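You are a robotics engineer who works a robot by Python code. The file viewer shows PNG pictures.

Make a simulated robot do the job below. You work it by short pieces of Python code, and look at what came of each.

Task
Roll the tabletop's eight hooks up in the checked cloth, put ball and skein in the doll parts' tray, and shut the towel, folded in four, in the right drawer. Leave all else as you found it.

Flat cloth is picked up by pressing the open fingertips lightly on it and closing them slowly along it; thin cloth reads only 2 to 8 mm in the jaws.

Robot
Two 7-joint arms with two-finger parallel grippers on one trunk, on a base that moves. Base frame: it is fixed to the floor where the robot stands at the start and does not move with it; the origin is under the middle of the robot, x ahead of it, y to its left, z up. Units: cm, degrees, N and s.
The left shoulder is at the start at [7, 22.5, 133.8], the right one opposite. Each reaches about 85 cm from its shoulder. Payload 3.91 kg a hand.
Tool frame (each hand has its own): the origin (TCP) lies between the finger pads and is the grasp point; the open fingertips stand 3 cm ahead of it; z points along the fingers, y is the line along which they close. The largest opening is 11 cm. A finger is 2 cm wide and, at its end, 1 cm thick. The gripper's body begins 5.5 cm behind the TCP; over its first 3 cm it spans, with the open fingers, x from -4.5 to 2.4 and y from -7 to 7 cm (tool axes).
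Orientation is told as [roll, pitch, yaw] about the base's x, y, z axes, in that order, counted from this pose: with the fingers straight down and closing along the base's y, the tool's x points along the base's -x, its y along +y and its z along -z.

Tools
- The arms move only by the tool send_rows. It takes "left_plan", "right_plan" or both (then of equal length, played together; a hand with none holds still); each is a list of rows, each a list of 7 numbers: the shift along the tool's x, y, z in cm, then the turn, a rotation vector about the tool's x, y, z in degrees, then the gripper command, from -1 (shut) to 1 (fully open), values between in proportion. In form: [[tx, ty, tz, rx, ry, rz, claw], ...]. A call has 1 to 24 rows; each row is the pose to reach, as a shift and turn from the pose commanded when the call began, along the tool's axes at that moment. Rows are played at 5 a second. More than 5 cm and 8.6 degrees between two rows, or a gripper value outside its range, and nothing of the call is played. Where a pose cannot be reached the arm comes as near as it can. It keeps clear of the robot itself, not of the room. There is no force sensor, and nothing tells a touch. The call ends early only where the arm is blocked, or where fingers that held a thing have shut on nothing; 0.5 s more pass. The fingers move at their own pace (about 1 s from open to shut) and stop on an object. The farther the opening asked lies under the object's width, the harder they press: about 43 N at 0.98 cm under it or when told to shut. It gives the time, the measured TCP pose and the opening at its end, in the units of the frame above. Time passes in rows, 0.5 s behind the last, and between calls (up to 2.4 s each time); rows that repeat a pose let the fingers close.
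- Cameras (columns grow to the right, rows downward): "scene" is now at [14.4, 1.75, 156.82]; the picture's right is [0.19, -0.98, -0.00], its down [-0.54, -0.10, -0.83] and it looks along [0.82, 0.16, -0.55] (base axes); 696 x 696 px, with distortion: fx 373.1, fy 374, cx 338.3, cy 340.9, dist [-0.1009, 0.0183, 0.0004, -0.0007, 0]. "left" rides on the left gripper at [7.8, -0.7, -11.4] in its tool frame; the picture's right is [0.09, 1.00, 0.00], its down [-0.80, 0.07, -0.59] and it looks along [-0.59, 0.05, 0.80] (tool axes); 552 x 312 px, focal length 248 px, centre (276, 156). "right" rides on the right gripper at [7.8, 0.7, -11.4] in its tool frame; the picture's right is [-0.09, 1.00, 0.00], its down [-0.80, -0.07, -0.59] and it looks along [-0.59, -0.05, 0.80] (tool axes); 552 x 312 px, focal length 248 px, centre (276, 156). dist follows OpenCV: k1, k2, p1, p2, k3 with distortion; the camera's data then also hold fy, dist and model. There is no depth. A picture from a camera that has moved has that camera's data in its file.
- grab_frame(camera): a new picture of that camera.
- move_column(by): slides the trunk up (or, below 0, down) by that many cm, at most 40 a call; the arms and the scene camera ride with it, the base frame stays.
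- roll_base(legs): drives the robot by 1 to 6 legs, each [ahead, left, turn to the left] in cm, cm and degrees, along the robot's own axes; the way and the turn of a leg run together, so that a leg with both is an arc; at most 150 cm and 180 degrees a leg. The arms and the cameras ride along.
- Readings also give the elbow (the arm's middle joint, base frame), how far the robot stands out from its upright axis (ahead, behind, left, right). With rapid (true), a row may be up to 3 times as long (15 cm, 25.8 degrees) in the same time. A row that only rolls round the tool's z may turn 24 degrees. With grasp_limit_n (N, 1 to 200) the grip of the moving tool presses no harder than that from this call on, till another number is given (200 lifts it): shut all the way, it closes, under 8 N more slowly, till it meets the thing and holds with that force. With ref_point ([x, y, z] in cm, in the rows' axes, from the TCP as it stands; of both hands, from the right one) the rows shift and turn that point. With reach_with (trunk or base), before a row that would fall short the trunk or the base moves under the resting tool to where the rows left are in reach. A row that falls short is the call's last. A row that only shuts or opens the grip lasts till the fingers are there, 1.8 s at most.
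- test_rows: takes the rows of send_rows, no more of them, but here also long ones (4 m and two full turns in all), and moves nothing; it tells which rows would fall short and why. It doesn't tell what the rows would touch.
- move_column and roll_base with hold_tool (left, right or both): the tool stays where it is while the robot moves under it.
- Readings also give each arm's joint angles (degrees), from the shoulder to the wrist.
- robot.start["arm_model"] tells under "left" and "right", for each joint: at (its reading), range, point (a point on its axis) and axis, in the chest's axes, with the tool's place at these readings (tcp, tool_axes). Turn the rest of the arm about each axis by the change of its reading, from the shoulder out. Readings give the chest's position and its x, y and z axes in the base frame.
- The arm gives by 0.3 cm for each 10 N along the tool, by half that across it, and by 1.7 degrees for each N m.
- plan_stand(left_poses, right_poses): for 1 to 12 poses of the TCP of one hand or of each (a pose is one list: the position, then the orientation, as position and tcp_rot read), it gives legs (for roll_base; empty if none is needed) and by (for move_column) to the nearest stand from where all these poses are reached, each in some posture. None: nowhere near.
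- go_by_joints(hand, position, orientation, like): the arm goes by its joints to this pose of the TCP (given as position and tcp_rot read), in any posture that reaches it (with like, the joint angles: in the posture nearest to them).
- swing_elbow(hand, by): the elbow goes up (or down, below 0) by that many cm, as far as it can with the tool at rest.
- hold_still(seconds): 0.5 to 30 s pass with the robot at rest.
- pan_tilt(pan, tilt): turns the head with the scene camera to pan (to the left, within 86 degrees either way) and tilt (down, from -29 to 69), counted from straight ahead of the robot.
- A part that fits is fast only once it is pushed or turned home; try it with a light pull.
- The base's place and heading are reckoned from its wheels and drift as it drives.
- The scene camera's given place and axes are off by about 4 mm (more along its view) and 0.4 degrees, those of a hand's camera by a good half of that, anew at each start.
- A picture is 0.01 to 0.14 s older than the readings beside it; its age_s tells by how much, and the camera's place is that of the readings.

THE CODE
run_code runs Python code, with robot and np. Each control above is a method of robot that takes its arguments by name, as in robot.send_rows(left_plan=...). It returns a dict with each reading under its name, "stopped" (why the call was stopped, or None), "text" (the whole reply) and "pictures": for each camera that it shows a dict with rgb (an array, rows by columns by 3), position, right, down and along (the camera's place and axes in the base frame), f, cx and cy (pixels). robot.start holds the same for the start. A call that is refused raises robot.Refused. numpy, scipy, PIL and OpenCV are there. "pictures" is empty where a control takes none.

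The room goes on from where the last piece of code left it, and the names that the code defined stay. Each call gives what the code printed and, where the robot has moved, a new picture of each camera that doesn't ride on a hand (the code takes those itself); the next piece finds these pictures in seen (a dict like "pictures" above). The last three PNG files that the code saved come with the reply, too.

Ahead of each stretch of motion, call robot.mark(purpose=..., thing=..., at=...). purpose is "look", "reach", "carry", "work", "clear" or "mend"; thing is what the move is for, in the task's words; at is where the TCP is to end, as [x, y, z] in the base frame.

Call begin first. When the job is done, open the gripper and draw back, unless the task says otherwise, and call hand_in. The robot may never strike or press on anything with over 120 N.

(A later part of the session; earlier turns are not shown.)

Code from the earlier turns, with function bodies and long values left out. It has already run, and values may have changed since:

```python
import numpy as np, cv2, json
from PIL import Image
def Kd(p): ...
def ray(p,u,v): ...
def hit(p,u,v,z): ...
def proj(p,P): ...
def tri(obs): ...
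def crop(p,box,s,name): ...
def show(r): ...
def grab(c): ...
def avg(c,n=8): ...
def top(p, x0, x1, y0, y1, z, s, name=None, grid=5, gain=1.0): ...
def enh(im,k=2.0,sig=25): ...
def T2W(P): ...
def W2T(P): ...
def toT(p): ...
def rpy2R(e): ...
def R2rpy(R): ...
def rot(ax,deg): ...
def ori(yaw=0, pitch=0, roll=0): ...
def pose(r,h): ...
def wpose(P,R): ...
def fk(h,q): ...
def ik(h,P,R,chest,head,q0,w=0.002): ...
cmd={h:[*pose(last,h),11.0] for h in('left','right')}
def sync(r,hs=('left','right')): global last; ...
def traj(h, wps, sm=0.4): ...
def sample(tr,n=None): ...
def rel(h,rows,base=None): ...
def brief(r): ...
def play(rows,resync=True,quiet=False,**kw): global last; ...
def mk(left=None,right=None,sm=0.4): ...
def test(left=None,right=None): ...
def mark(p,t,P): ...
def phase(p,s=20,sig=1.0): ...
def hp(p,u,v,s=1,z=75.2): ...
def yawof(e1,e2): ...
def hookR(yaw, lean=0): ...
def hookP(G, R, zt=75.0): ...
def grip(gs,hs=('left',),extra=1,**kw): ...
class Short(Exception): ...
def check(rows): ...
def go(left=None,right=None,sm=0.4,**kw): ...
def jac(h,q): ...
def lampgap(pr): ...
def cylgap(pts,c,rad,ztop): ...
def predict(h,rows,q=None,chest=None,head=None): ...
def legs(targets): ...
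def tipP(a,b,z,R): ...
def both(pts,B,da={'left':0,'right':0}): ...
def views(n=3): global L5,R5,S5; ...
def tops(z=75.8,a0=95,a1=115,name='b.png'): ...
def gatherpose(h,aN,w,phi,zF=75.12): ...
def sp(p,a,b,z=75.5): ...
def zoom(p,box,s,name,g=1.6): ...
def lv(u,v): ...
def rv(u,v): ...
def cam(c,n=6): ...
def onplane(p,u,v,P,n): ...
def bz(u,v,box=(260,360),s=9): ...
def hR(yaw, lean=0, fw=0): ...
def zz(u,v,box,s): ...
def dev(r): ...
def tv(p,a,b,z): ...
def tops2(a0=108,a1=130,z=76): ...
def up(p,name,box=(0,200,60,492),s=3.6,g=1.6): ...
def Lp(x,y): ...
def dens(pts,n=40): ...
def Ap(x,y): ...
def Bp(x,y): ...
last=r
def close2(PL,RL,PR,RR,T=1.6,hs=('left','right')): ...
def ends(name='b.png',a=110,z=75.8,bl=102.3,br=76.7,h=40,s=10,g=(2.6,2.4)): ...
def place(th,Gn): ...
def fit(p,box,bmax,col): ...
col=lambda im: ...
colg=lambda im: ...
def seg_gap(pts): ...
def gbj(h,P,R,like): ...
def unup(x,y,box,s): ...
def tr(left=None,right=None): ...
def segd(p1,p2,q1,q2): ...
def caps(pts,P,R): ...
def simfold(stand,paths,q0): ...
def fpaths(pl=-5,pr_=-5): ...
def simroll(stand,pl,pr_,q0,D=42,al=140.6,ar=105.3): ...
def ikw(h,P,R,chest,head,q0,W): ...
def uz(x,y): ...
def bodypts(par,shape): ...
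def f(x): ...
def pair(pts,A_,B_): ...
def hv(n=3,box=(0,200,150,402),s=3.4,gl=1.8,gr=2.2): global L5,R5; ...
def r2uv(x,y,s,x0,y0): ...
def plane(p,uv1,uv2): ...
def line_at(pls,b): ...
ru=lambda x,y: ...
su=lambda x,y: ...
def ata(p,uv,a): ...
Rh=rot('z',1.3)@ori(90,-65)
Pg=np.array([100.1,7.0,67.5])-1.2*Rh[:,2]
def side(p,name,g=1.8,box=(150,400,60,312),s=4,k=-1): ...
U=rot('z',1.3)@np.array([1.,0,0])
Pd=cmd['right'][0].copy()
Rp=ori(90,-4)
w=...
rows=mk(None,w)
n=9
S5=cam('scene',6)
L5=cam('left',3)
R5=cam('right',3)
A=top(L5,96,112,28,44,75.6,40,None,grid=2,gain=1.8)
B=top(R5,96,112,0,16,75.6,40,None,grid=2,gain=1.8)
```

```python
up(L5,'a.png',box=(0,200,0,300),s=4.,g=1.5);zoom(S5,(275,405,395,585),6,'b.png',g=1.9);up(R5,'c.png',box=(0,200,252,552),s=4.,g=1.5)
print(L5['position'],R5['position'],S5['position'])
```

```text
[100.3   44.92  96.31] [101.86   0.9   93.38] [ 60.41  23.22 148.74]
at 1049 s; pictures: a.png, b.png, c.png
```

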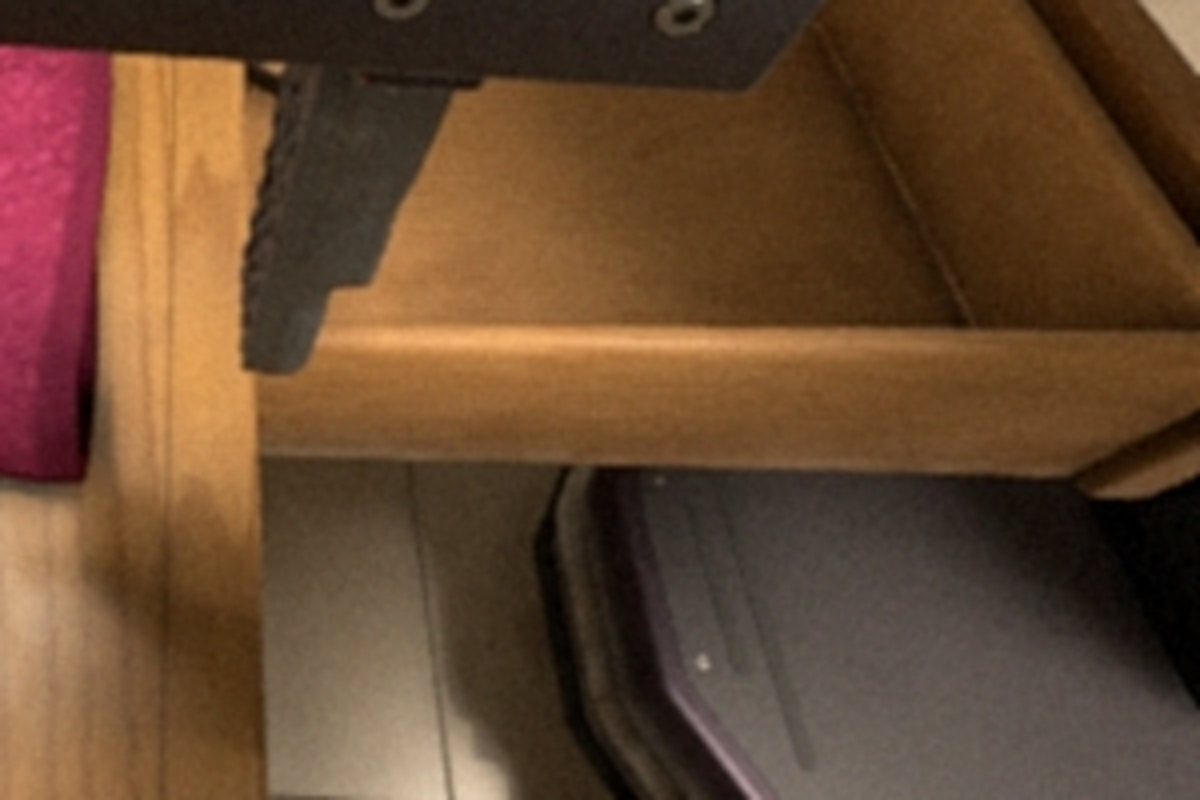

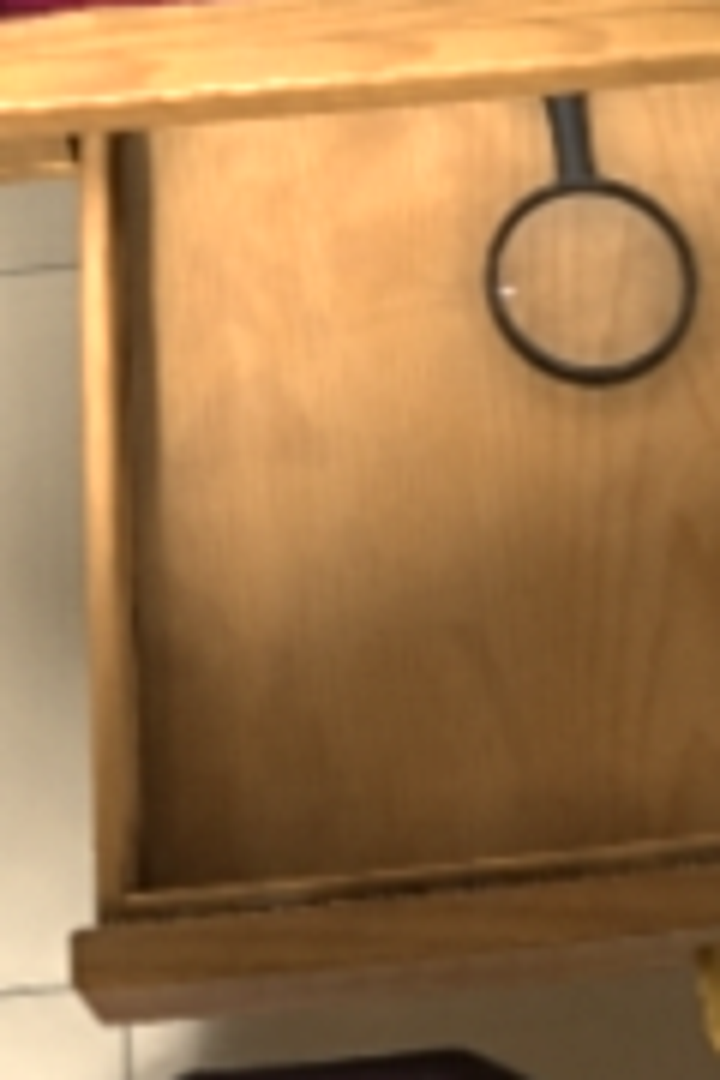

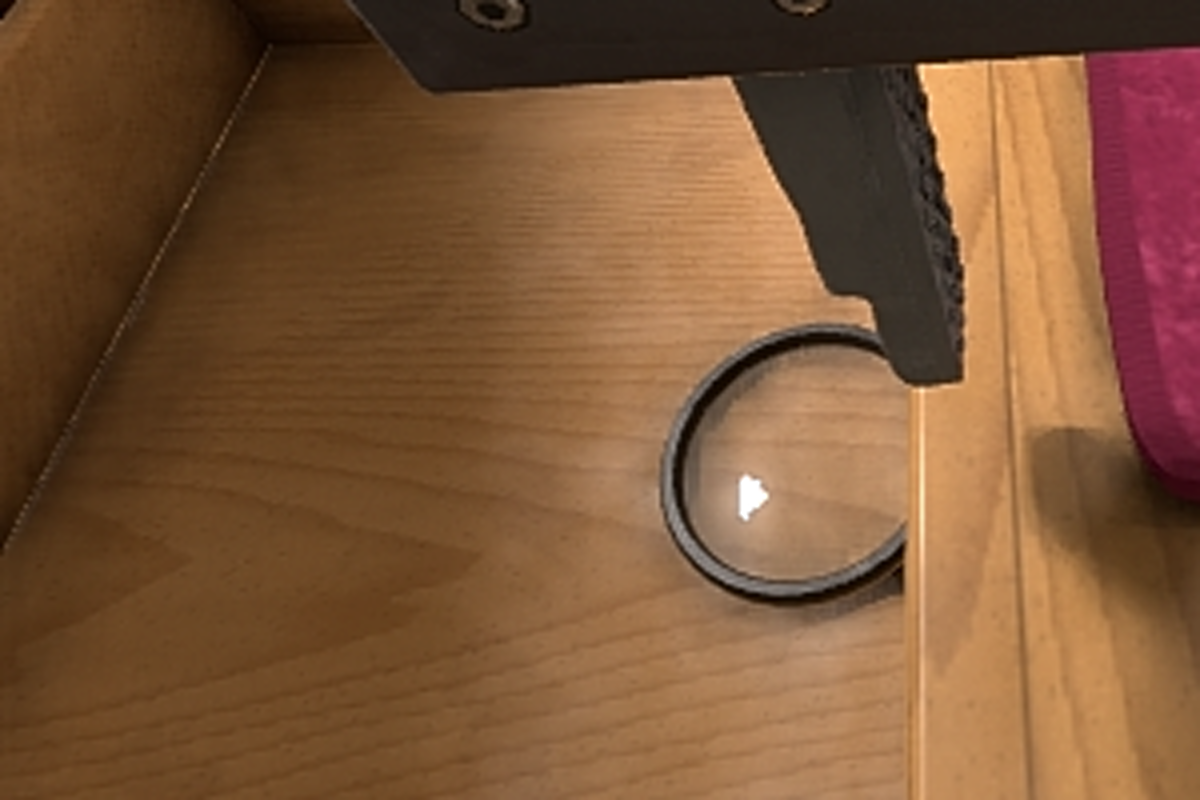

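```python
lu=lambda x,y:unup(x,y,(0,200,0,300),4.);ru=lambda x,y:unup(x,y,(0,200,252,552),4.);su=lambda x,y:(275+(x+.5)/6-.5,405+(y+.5)/6-.5)
def line_a(pls,a):
    A=np.array([[n[1],n[2]] for n,d in pls]);y=np.array([d-n[0]*a for n,d in pls]);x=np.linalg.lstsq(A,y,rcond=None)[0];return np.array([a,x[0],x[1]])
wt=[plane(L5,lu(400,324),lu(1100,329)),plane(S5,su(112,200),su(135,800))];print('wall top inner',line_a(wt,78),line_a(wt,96))
print('magnifier centre',tri([(R5,*ru(803,462)),(S5,*su(592,282))]))
ff=[plane(R5,ru(268,47),ru(5,545)),plane(L5,lu(820,30),lu(972,322))]
for z in(63,63.5,64): print(z,'corner',hit(R5,*ru(270,45),z),'R line',hit(R5,*ru(5,545),z),'L line',hit(L5,*lu(820,30),z),hit(L5,*lu(972,322),z),'scene floor edge',hit(S5,*su(153,200),z))
def pair2(pts,A_,B_):
    out={}
    for h in A_:
        out[h]=[]
        for q in pts:
            k=h[0];G=lambda n,d:q.get(n+k,q.get(n,d))
            Rq=rot('z',1.3)@ori(-90 if h=='left' else 90,G('pit',-6),G('ro',0));w=dict(p=tipP(A_[h]+G('a',0),B_[h]+G('db',0),G('z',0),Rq),R=Rq,T=q.get('T',.4))
            if 'g' in q:w['g']=q['g']
            out[h].append(w)
    return out['left'],out['right']
A_={'left':-.5,'right':.5};B_={'left':34.5,'right':8.9}
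down=[dict(a=105.6,z=77.5,g=5,T=.8),dict(a=105.6,z=75.35,T=.6)]
lift=[dict(a=104,z=79,pit=-10,T=.5),dict(a=100,z=87,pit=-20,T=.6),dict(a=97,z=97,pit=-30,T=.6),dict(a=95,z=107,pit=-40,T=.6),dict(a=94,z=113,pit=-45,db=-3,T=.6)]
drape=[dict(a=96,z=108,pit=-42,db=-9,T=.8),dict(a=95,z=102,pit=-38,db=-9,T=.5),dict(a=77,z=84,pit=-15,db=-9.4,T=1.5),dict(a=93,z=66.5,pit=-15,db=-9,T=1.5)]
for seq in(down+lift,down+lift+drape[:3],down+lift+drape):
    tr(*pair2(seq,A_,B_))
rows=mk(*pair2(down+lift+drape,A_,B_))
for h in rows:
    pr=predict(h,rows[h]);print(h)
    for q,pts,e in pr[::4]: print(q.round(),pts[3].round(),round(e,1))
```

```text
wall top inner [78.   30.17 69.95] [96.   30.8  70.05]
magnifier centre (array([95.83, 12.36, 63.9 ]), [0.009986144436966691, 0.009986144436968264])
63 corner [73.51 30.93 63.  ] R line [74.   11.63 63.  ] L line [74.28 11.93 63.  ] [73.92 26.1  63.  ] scene floor edge [101.01  29.85  63.  ]
63.5 corner [73.98 30.43 63.5 ] R line [74.46 11.45 63.5 ] L line [74.67 12.43 63.5 ] [74.32 26.38 63.5 ] scene floor edge [100.77  29.82  63.5 ]
64 corner [74.44 29.94 64.  ] R line [74.92 11.28 64.  ] L line [75.06 12.92 64.  ] [74.72 26.67 64.  ] scene floor edge [100.54  29.78  64.  ]
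ok left 24.3 [13.0, -7.0, -23.0, 136.0, -45.0, -115.0, -31.0] elb [63.0, 43.0, 100.0] wr [78.0, 31.0, 129.0] right 27.1 [5.0, -11.0, 2.0, 144.0, -28.0, -106.0, -72.0] elb [60.0, 8.0, 99.0] wr [80.0, 6.0, 128.0]
ok left 24.0 [-6.0, 15.0, -46.0, 120.0, -47.0, -98.0, 4.0] elb [53.0, 53.0, 99.0] wr [71.0, 25.0, 105.0] right 27.1 [-40.0, -16.0, 17.0, 136.0, -29.0, -79.0, -85.0] elb [38.0, 9.0, 105.0] wr [72.0, -1.0, 105.0]
ok left 23.9 [26.0, 12.0, -65.0, 68.0, -31.0, -59.0, 2.0] elb [68.0, 52.0, 102.0] wr [87.0, 25.0, 88.0] right 27.1 [-7.0, 6.0, 1.0, 83.0, -12.0, -60.0, -78.0] elb [54.0, -1.0, 98.0] wr [88.0, -0.0, 88.0]
left
[ 22.  -4.  -5.  75. -47. -93. -38.] [ 67.  45. 101.] 0.0
[ 28.  -0. -16.  62. -40. -81. -36.] [ 70.  47. 103.] 0.0
[ 26.   1. -18.  64. -38. -79. -35.] [ 69.  47. 102.] 0.0
[ 12.   3. -16.  96. -44. -89. -30.] [63. 48. 99.] 0.0
[   5.   -1.  -15.  123.  -46. -100.  -31.] [59. 46. 99.] 0.0
[   9.   -6.  -19.  135.  -46. -111.  -32.] [61. 44. 99.] 0.0
[  16.   -5.  -29.  128.  -47. -113.  -21.] [ 65.  44. 100.] 0.0
[  14.    2.  -35.  121.  -48. -106.  -10.] [ 63.  47. 100.] 0.0
[   1.    8.  -40.  123.  -47. -104.   -3.] [56. 50. 98.] 0.0
[ -4.  15. -46. 117. -47. -95.   5.] [54. 53. 99.] 0.0
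[ 16.  18. -57.  92. -41. -74.   8.] [ 63.  55. 101.] 0.0
[ 26.  12. -65.  68. -31. -59.   2.] [ 68.  52. 102.] 0.0
right
[ 20.  -1.  -3.  73. -26. -89. -59.] [ 67.   3. 101.] 0.0
[ 23.   1.  -6.  67. -25. -84. -60.] [ 69.   2. 101.] 0.0
[ 21.   2.  -7.  69. -25. -81. -59.] [ 68.   1. 101.] 0.0
[  6.   2.  -5. 100. -28. -88. -57.] [61.  1. 99.] 0.0
[ -1.  -1.  -4. 127. -30. -95. -57.] [57.  3. 98.] 0.0
[   2.   -8.   -1.  142.  -29. -103.  -66.] [58.  6. 99.] 0.0
[   3.  -16.   11.  142.  -25. -101.  -84.] [59. 10. 99.] 0.0
[ -5. -18.  17. 138. -25. -92. -89.] [54. 11. 99.] 0.0
[-25. -20.  18. 140. -28. -86. -89.] [ 45.  12. 102.] 0.0
[-38. -12.  16. 133. -28. -78. -82.] [ 39.   8. 104.] 0.0
[-22.   3.   6. 107. -18. -70. -77.] [ 46.   0. 100.] 0.0
[ -7.   6.   1.  83. -12. -60. -78.] [54. -1. 98.] 0.0
at 1049 s; pictures: scene
```

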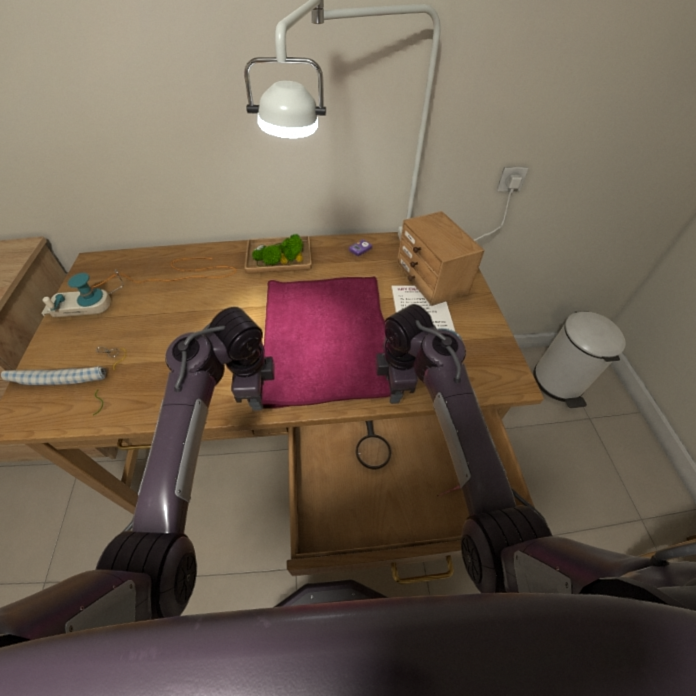

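```python
A_={'left':-.55,'right':.55};B_={'left':34.6,'right':9.0}
mark('reach','towel',[105,21.8,78.3])
r=go(*pair2([dict(a=105.4,z=78.5,g=5,T=.7),dict(a=105.55,z=76.6,g=5,T=.5)],A_,B_),resync=False)
hv(box=(0,200,130,422),s=2.9,gl=1.7,gr=1.7)
L6=L5;R6=R5
A=top(L5,98,112,28,42,75.6,45,None,grid=2,gain=1.8);B=top(R5,98,112,2,16,75.6,45,None,grid=2,gain=1.8)
Image.fromarray(np.hstack([A,B])).save('b.png')
```

```text
left [104.65  34.72  79.62] rpy [  6.   -0.2 -88.6] w 4.93 q [27.6, 0.3, -16.6, 61.5, -38.9, -79.8, -35.8] elb [ 70.  47. 102.]
right [105.81   9.06  79.56] rpy [-6.  -0.2 91.4] w 5.02 q [22.9, 1.2, -6.4, 66.6, -25.3, -82.4, -59.4] elb [ 69.   2. 101.]
t 1050.4 chest [ 48.32  24.4  128.18] head 1.0 stopped None
at 1050 s; pictures: scene, a.png, b.png
```

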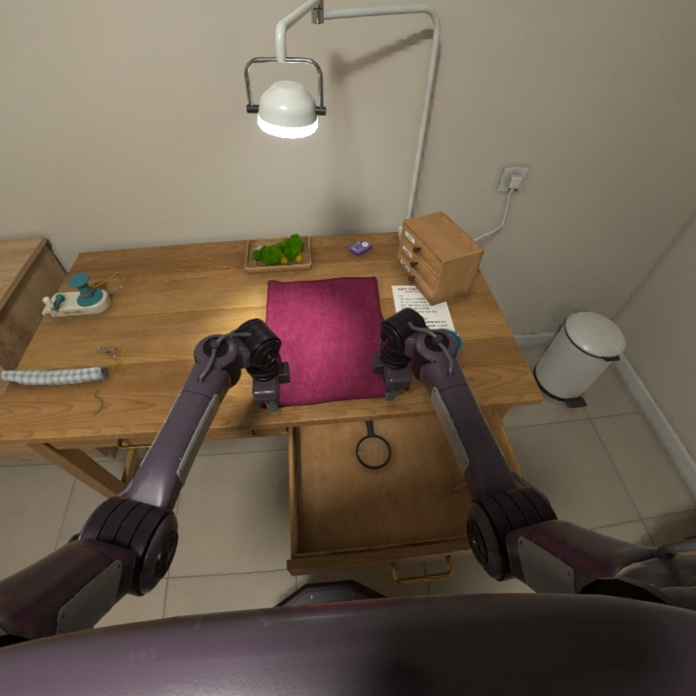

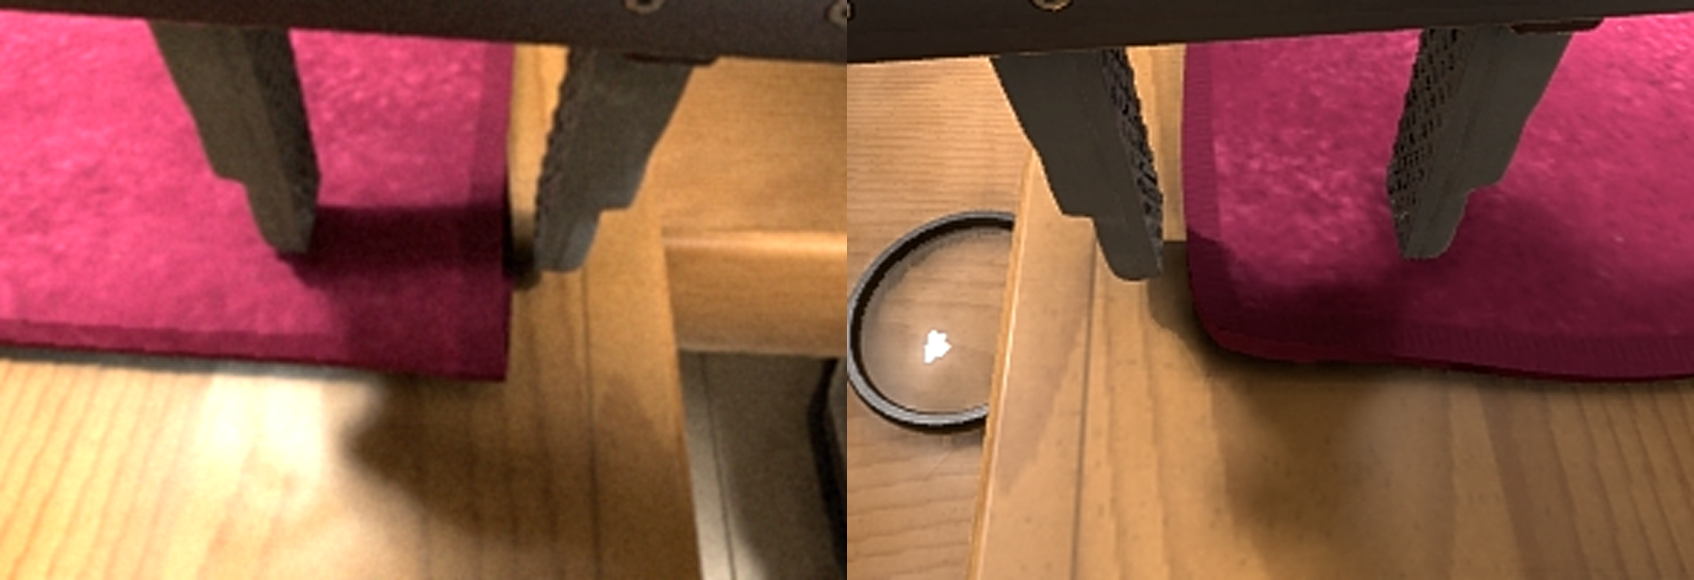

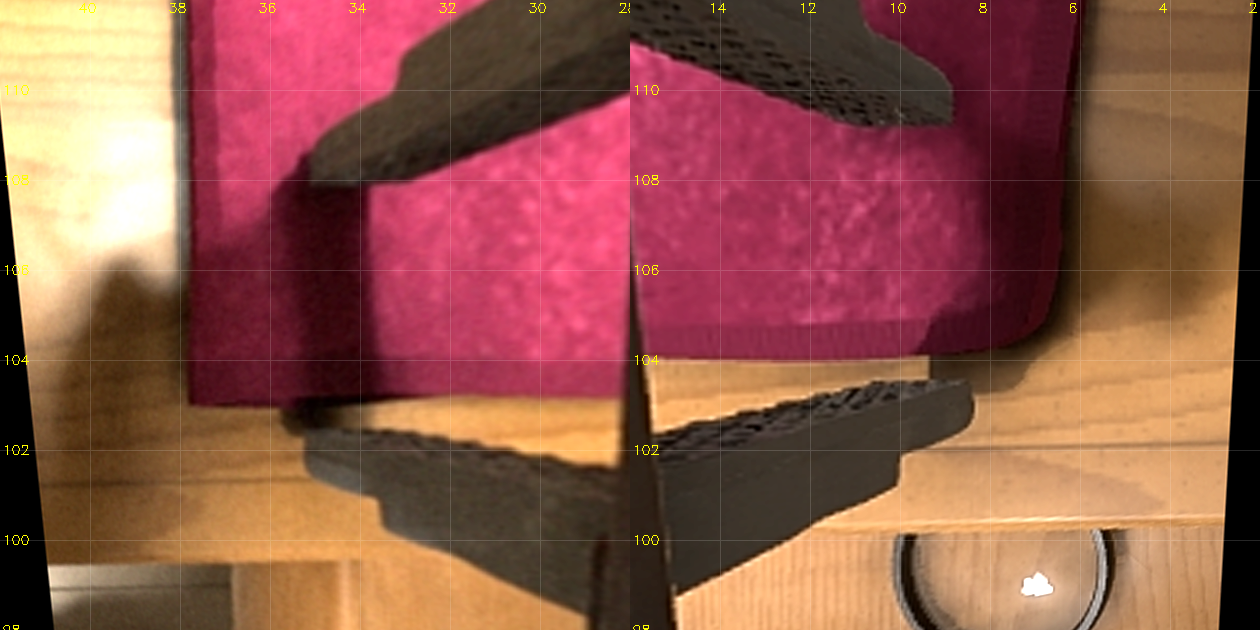

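```python
r=go(*pair2([dict(a=105.6,z=75.33,g=5,T=.6)],A_,B_),resync=False)
r=go(*pair2([dict(a=105.6,z=75.25,g=3.2,T=.8),dict(a=105.6,z=75.2,g=1.6,T=.8)],A_,B_),resync=False,quiet=True)
r=grip([0],('left','right'),0)
hv(box=(0,200,130,422),s=2.9,gl=1.9,gr=2.0)
S5=cam('scene',6);zoom(S5,(250,370,410,425),9,'b.png',g=1.9)
```

```text
left [104.66  34.67  78.35] rpy [  6.   -0.2 -88.7] w 4.93 q [28.2, 0.8, -18.4, 59.1, -37.4, -77.2, -36.1] elb [ 70.  47. 103.]
right [105.89   9.05  78.36] rpy [-6.  -0.2 91.4] w 5.02 q [23.4, 1.7, -7.5, 64.1, -24.5, -80.1, -59.4] elb [ 69.   2. 102.]
t 1051.7 chest [ 48.3   24.39 128.18] head 1.0 stopped None
left [104.71  34.62  78.43] rpy [  6.3  -0.3 -88.7] w 0.56 q [28.3, 0.9, -18.7, 59.2, -37.3, -76.9, -36.1] elb [ 70.  47. 103.]
right [105.9    9.11  78.39] rpy [-6.2 -0.1 91.3] w 0.62 q [23.5, 1.9, -7.9, 64.0, -24.4, -79.9, -59.1] elb [ 69.   2. 102.]
t 1071.7 chest [ 48.21  24.41 128.19] head 1.0 stopped None
at 1072 s; pictures: scene, a.png, b.png
```

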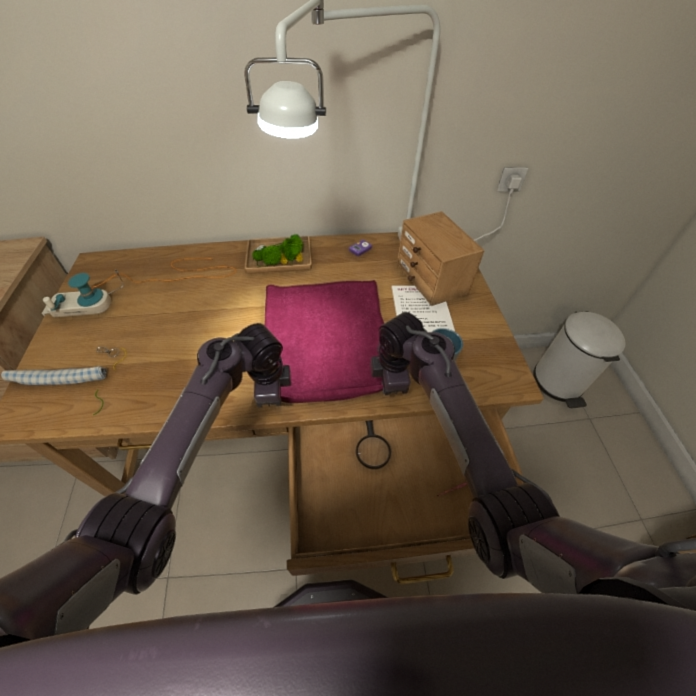

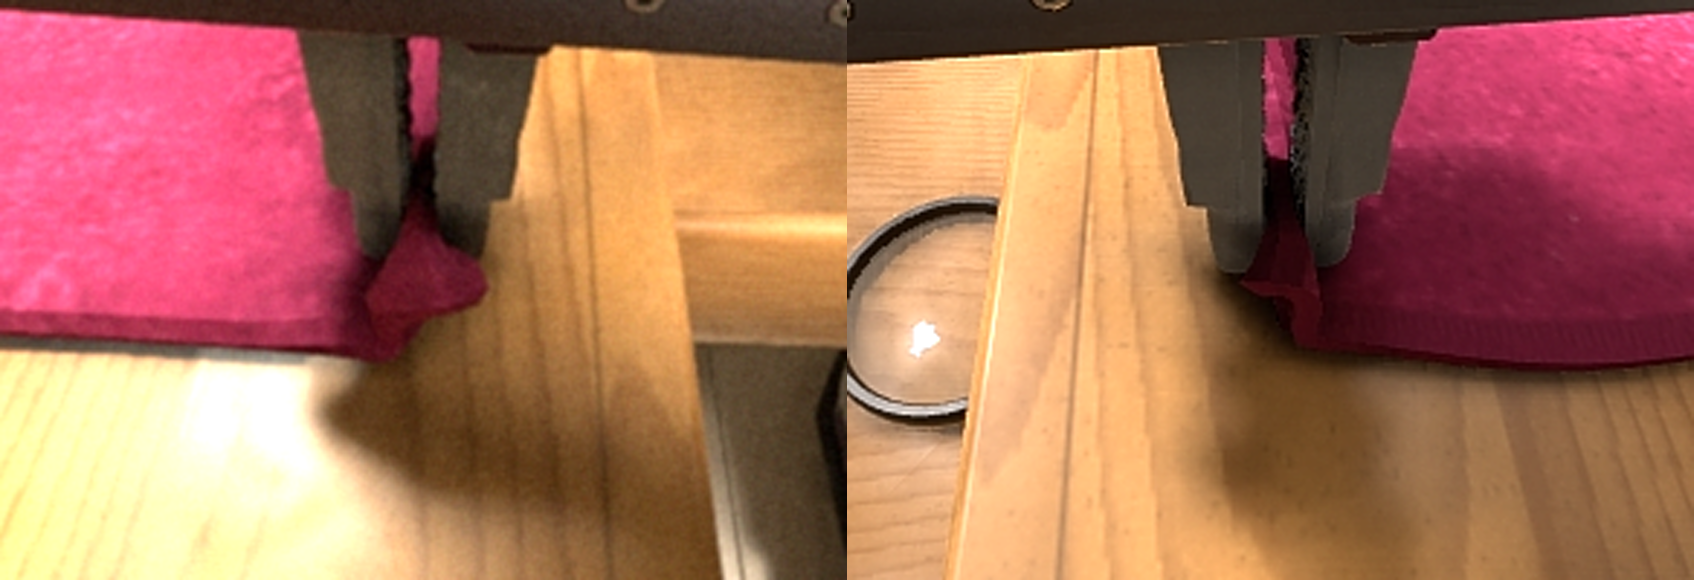

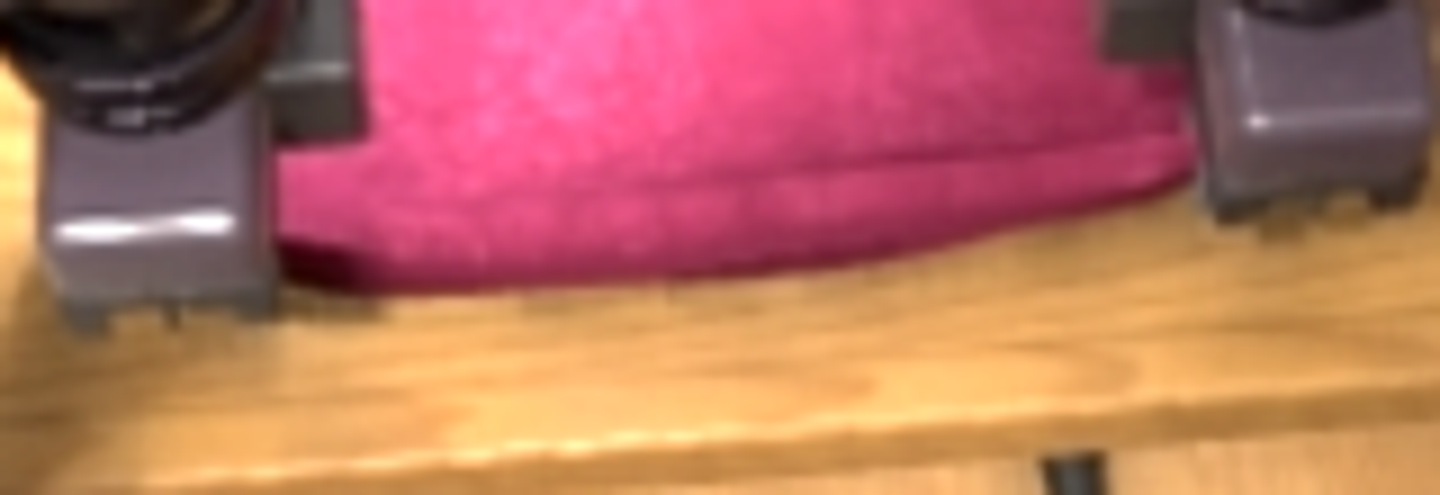

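```python
mark('work','towel',[95,21.8,100])
r=go(*pair2([dict(a=105.2,z=78,pit=-8,g=0,T=.6),dict(a=104,z=81.5,pit=-12,T=.6)],A_,B_),resync=False)
hv(box=(0,200,130,422),s=2.9,gl=1.9,gr=2.2)
S5=cam('scene',6);zoom(S5,(240,265,420,425),7,'b.png',g=1.7)
```

```text
left [102.73  34.64  84.45] rpy [ 11.7  -0.1 -88.7] w 0.53 q [20.2, 0.7, -14.7, 79.2, -42.7, -85.8, -32.7] elb [ 66.  47. 101.]
right [104.     9.06  84.49] rpy [-11.9   0.1  91.2] w 0.59 q [15.7, 1.3, -5.4, 83.7, -27.6, -86.7, -57.2] elb [ 65.   2. 100.]
t 1073.6 chest [ 48.28  24.39 128.18] head 1.0 stopped None
at 1074 s; pictures: scene, a.png, b.png
```

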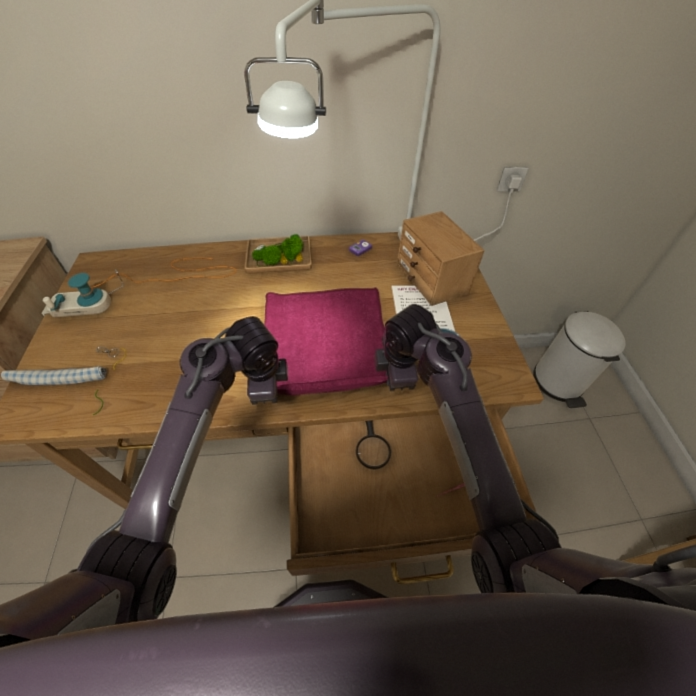

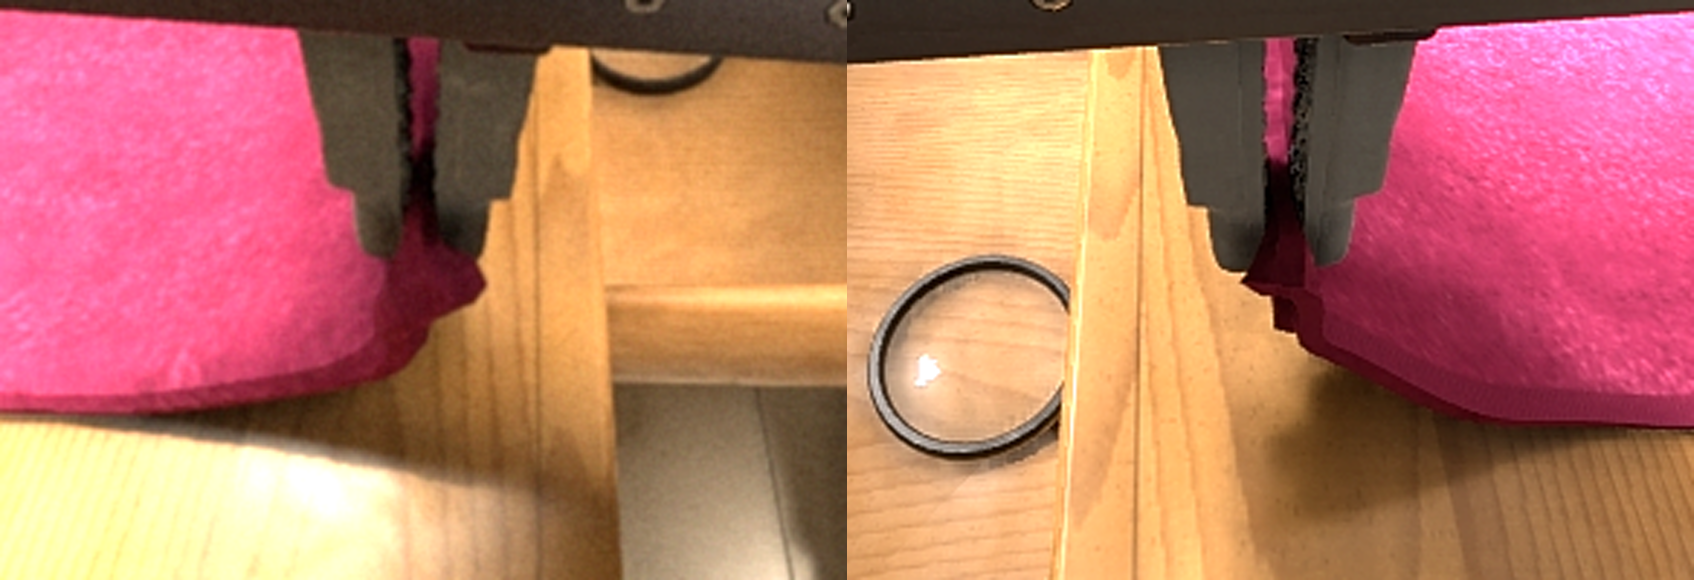

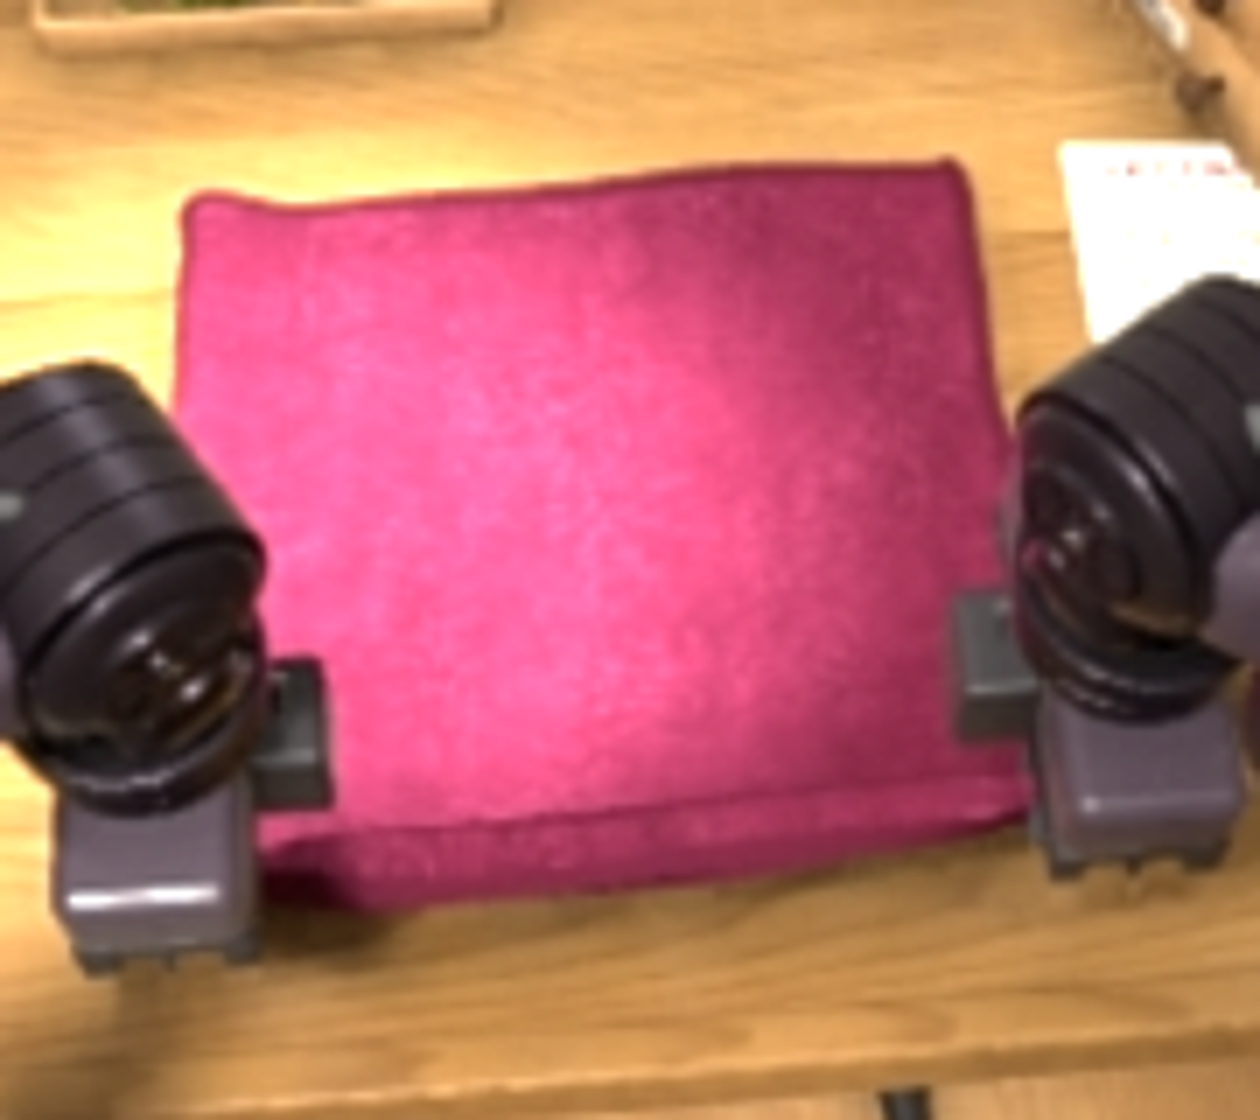

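```python
mark('carry','towel',[94,21.8,116])
r=go(*pair2([dict(a=100.5,z=89,pit=-20,g=0,T=.7),dict(a=95,z=97.5,pit=-28,T=.8)],A_,B_),resync=False)
print(last['trunk travel left (down, up)'])
r=robot.move_column(by=15.5);sync(r);brief(r)
hv(box=(0,200,130,422),s=2.9,gl=1.6,gr=1.8)
S5=cam('scene',4);Image.fromarray(S5['rgb'][200:696,150:550]).resize((1000,1240),Image.BICUBIC).save('b.png')
```

```text
left [ 92.92  34.61 100.19] rpy [ 27.7  -0.1 -88.7] w 0.53 q [1.4, -4.6, -12.7, 124.1, -47.7, -103.2, -33.5] elb [57. 44. 98.]
right [ 94.13   9.07 100.17] rpy [-28.2  -0.1  91.2] w 0.59 q [-3.1, -2.6, -3.8, 128.3, -30.1, -98.2, -58.2] elb [56.  4. 98.]
t 1076.1 chest [ 48.09  24.4  128.22] head 1.0 stopped None
[-77.7, 16.3]
left [ 93.    34.66 115.53] rpy [ 27.9  -0.1 -88.7] w 0.53 q [1.3, -4.8, -12.3, 124.1, -48.8, -102.9, -32.8] elb [ 57.  44. 114.]
right [ 94.13   9.07 115.61] rpy [-28.1  -0.1  91.2] w 0.59 q [-3.2, -2.5, -3.9, 128.5, -29.7, -98.3, -58.5] elb [ 55.   3. 114.]
t 1078.7 chest [ 48.16  24.4  143.63] head 1.0 stopped None
at 1080 s; pictures: scene, a.png, b.png
```

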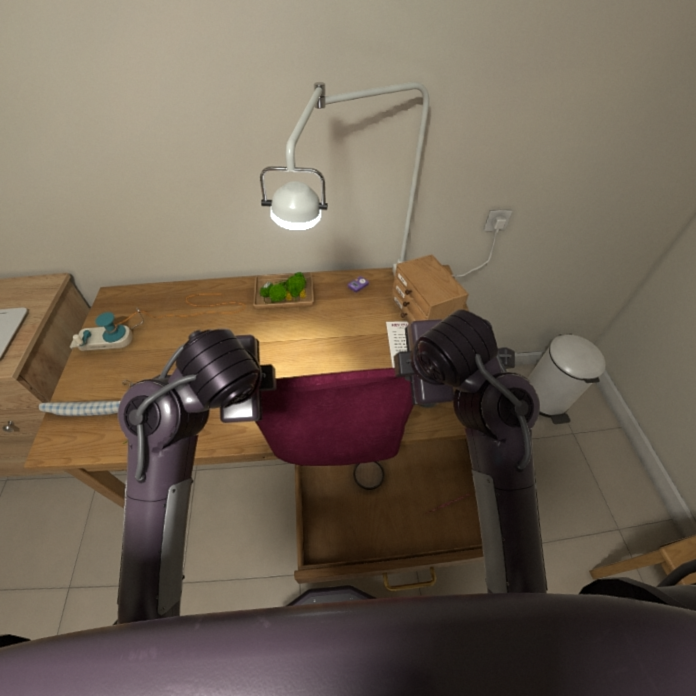

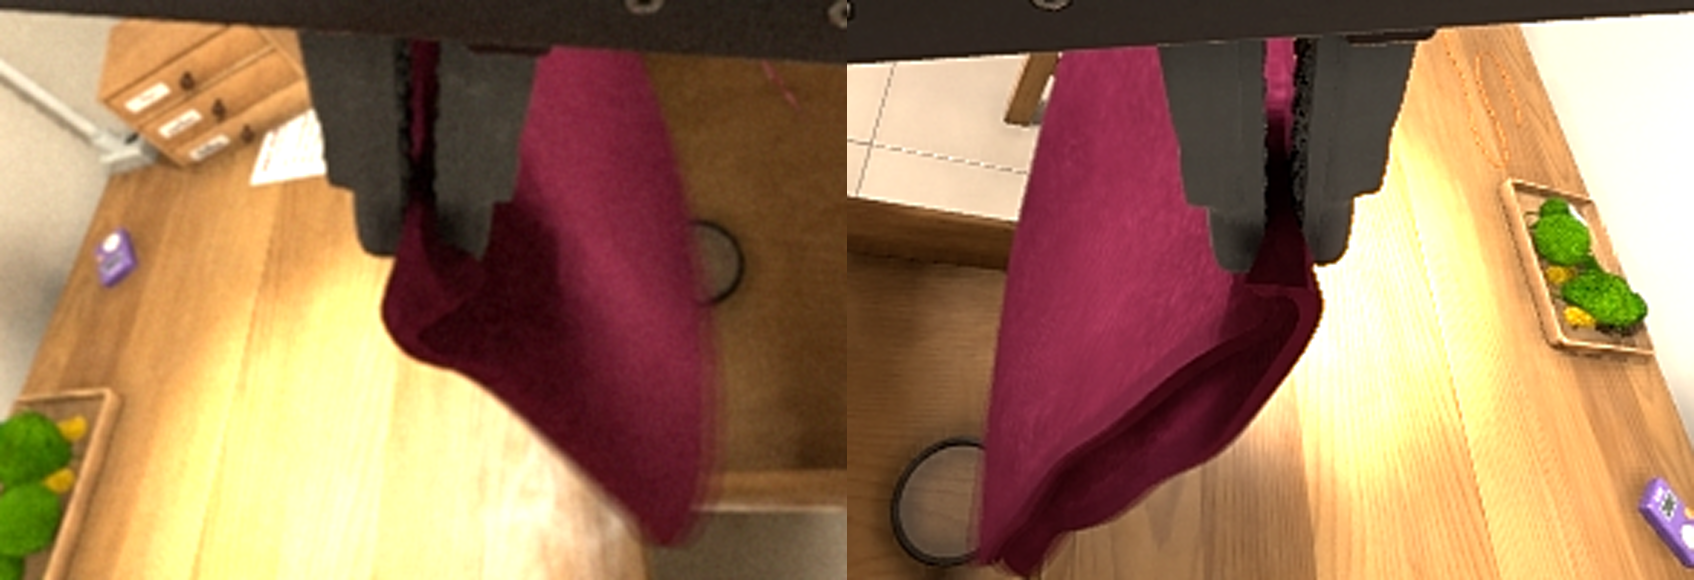

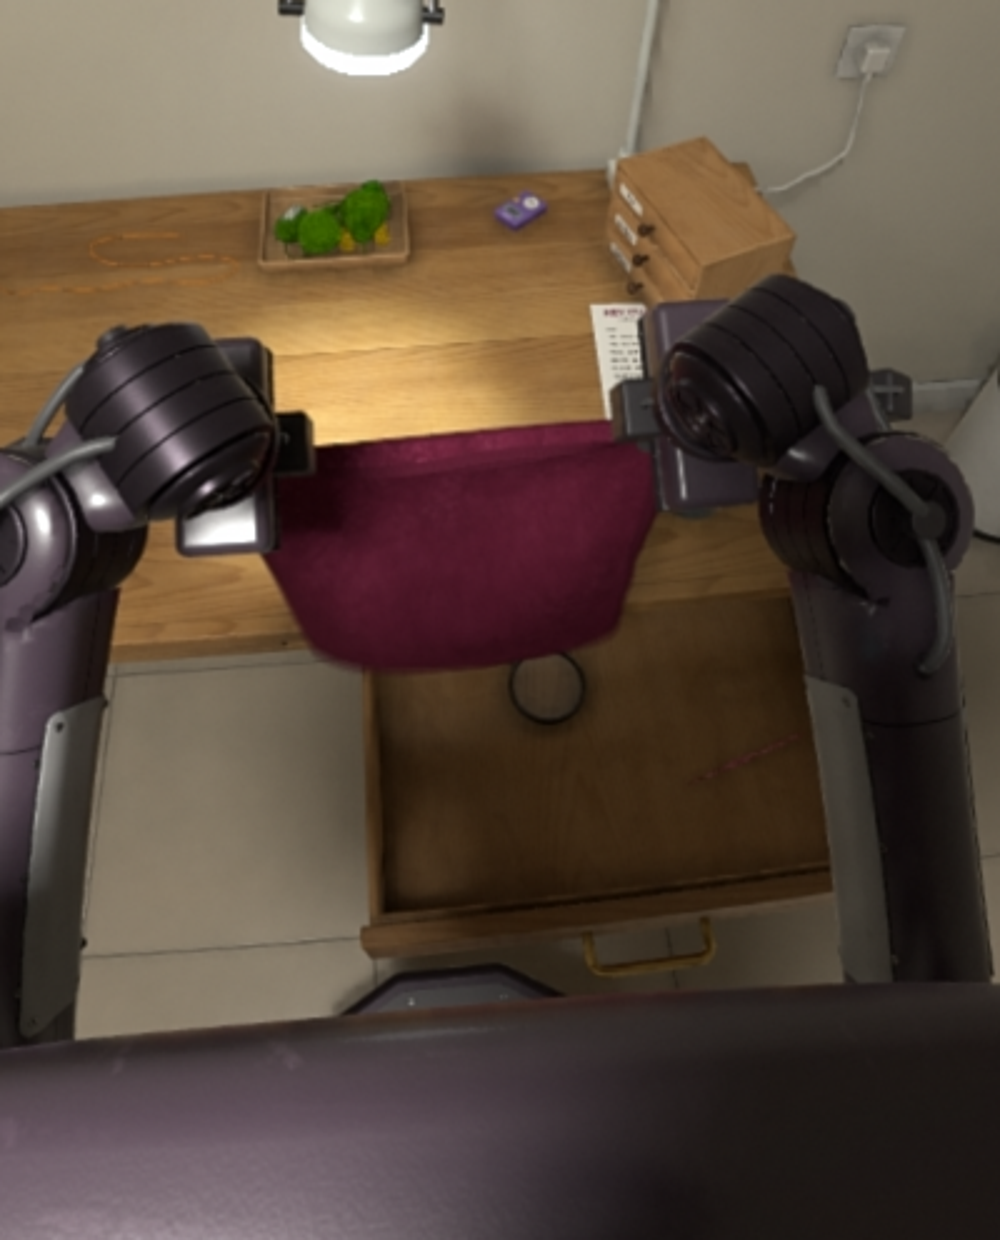

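```python
S5=cam('scene',2);L5=cam('left',1);R5=cam('right',1)
zoom(S5,(250,400,430,500),7,'b.png',g=2.2)
bl=(0,200,130,422)
up(L5,'a.png',box=bl,s=4.,g=2.);up(R5,'c.png',box=bl,s=4.,g=2.)
```

```text
at 1082 s; pictures: b.png, a.png, c.png
```

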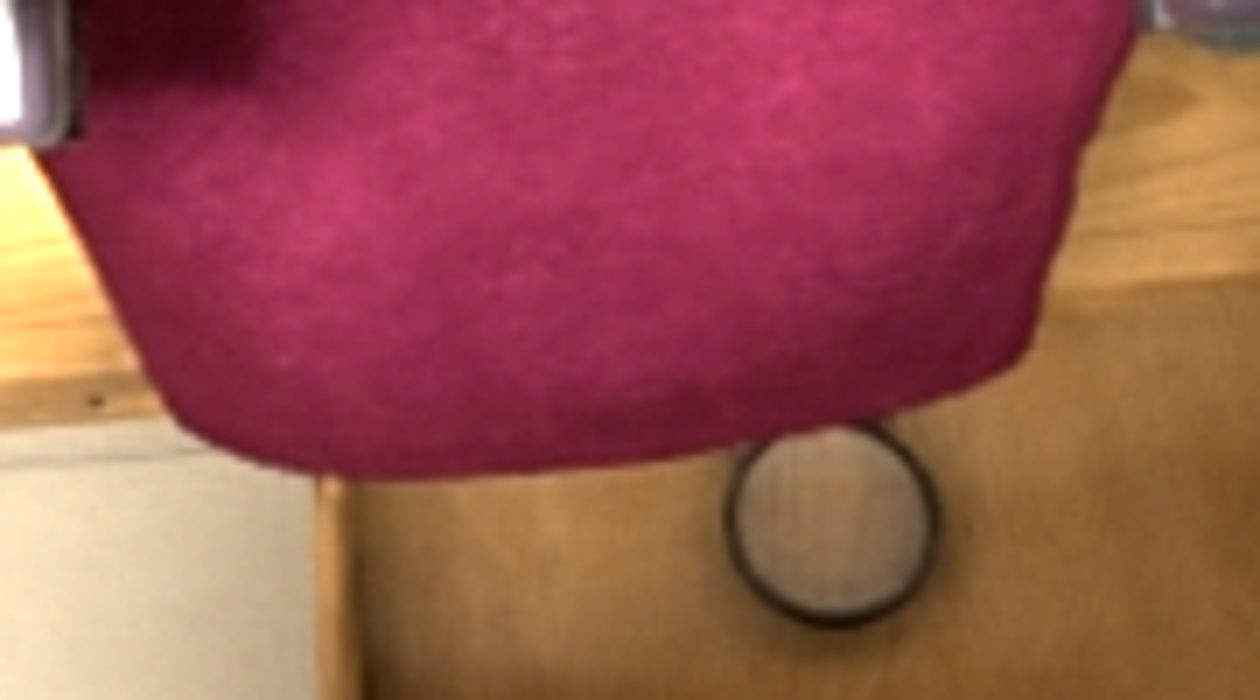

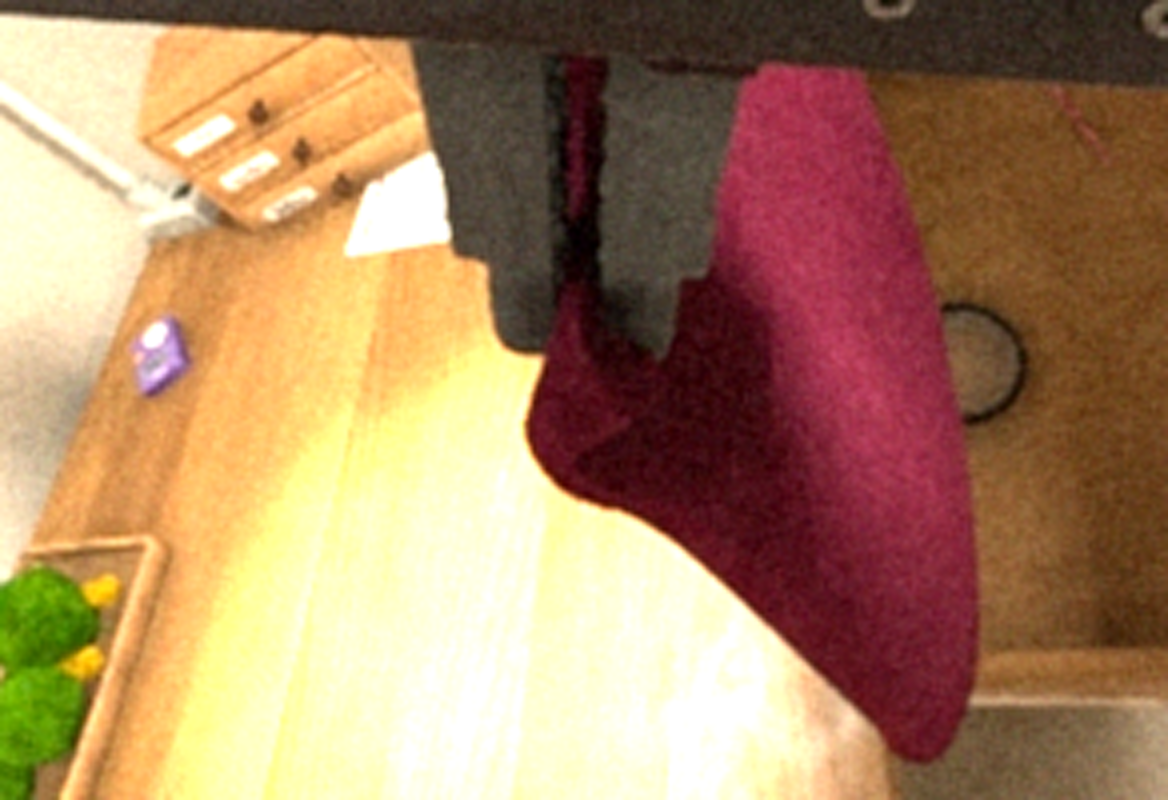

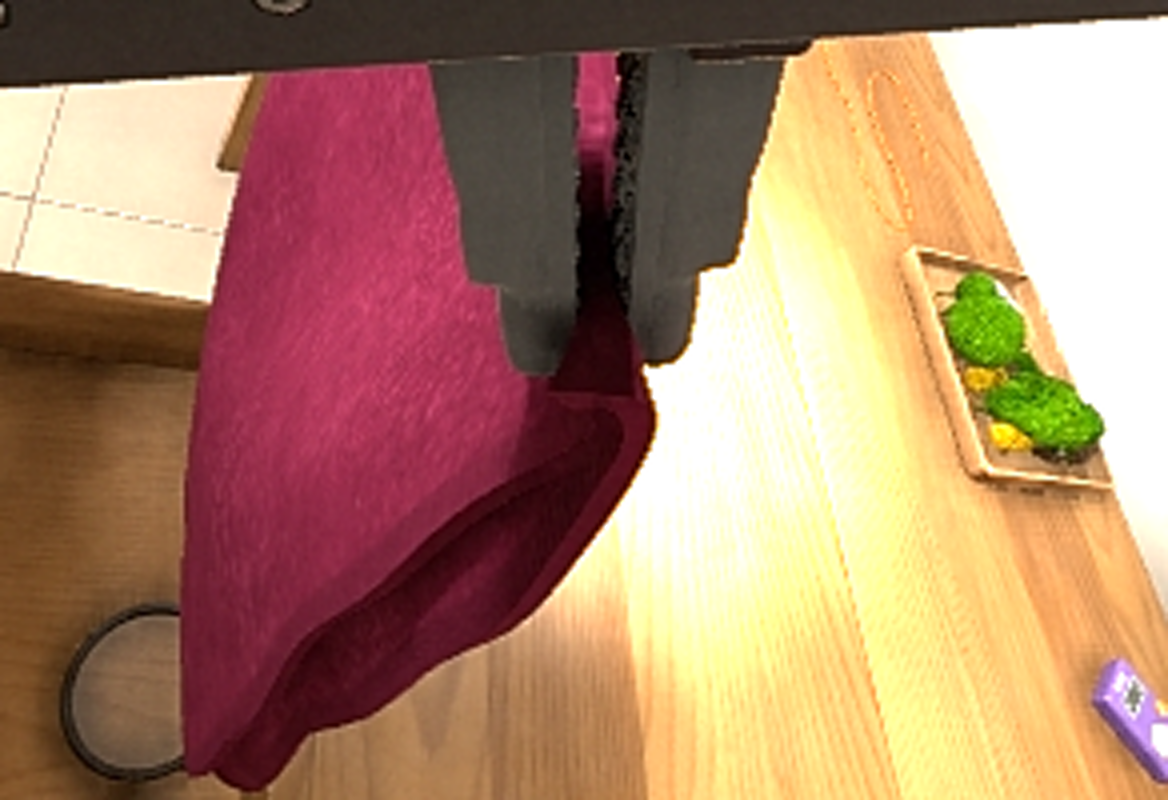

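```python
su=lambda x,y:(250+(x+.5)/7-.5,400+(y+.5)/7-.5);hu=lambda x,y:unup(x,y,bl,4.)
print('left corner',tri([(S5,*su(180,425)),(L5,*hu(920,760))]))
print('right corner',tri([(S5,*su(1020,365)),(R5,*hu(197,775))]))
print('hem mid',[hit(S5,*su(600,468),z).round(1) for z in(74,75.5)],'R far layer',hit(R5,*hu(255,788),75))
print(hit(L5,*hu(920,760),75),hit(R5,*hu(197,775),75),hit(S5,*su(180,425),75),hit(S5,*su(1020,365),75))
```

```text
left corner (array([97.71, 36.3 , 73.99]), [0.33685880389181505, 0.3368588038917846])
right corner (array([96.41,  6.89, 77.48]), [0.2984823090431402, 0.29848230904316075])
hem mid [array([94.9, 21.5, 74. ]), array([94.3, 21.6, 75.5])] R far layer [99.56  6.86 75.  ]
[97.77 36.22 75.  ] [97.09  7.38 75.  ] [97.   36.33 75.  ] [97.17  6.25 75.  ]
at 1082 s; pictures: none, as the robot has not moved
```

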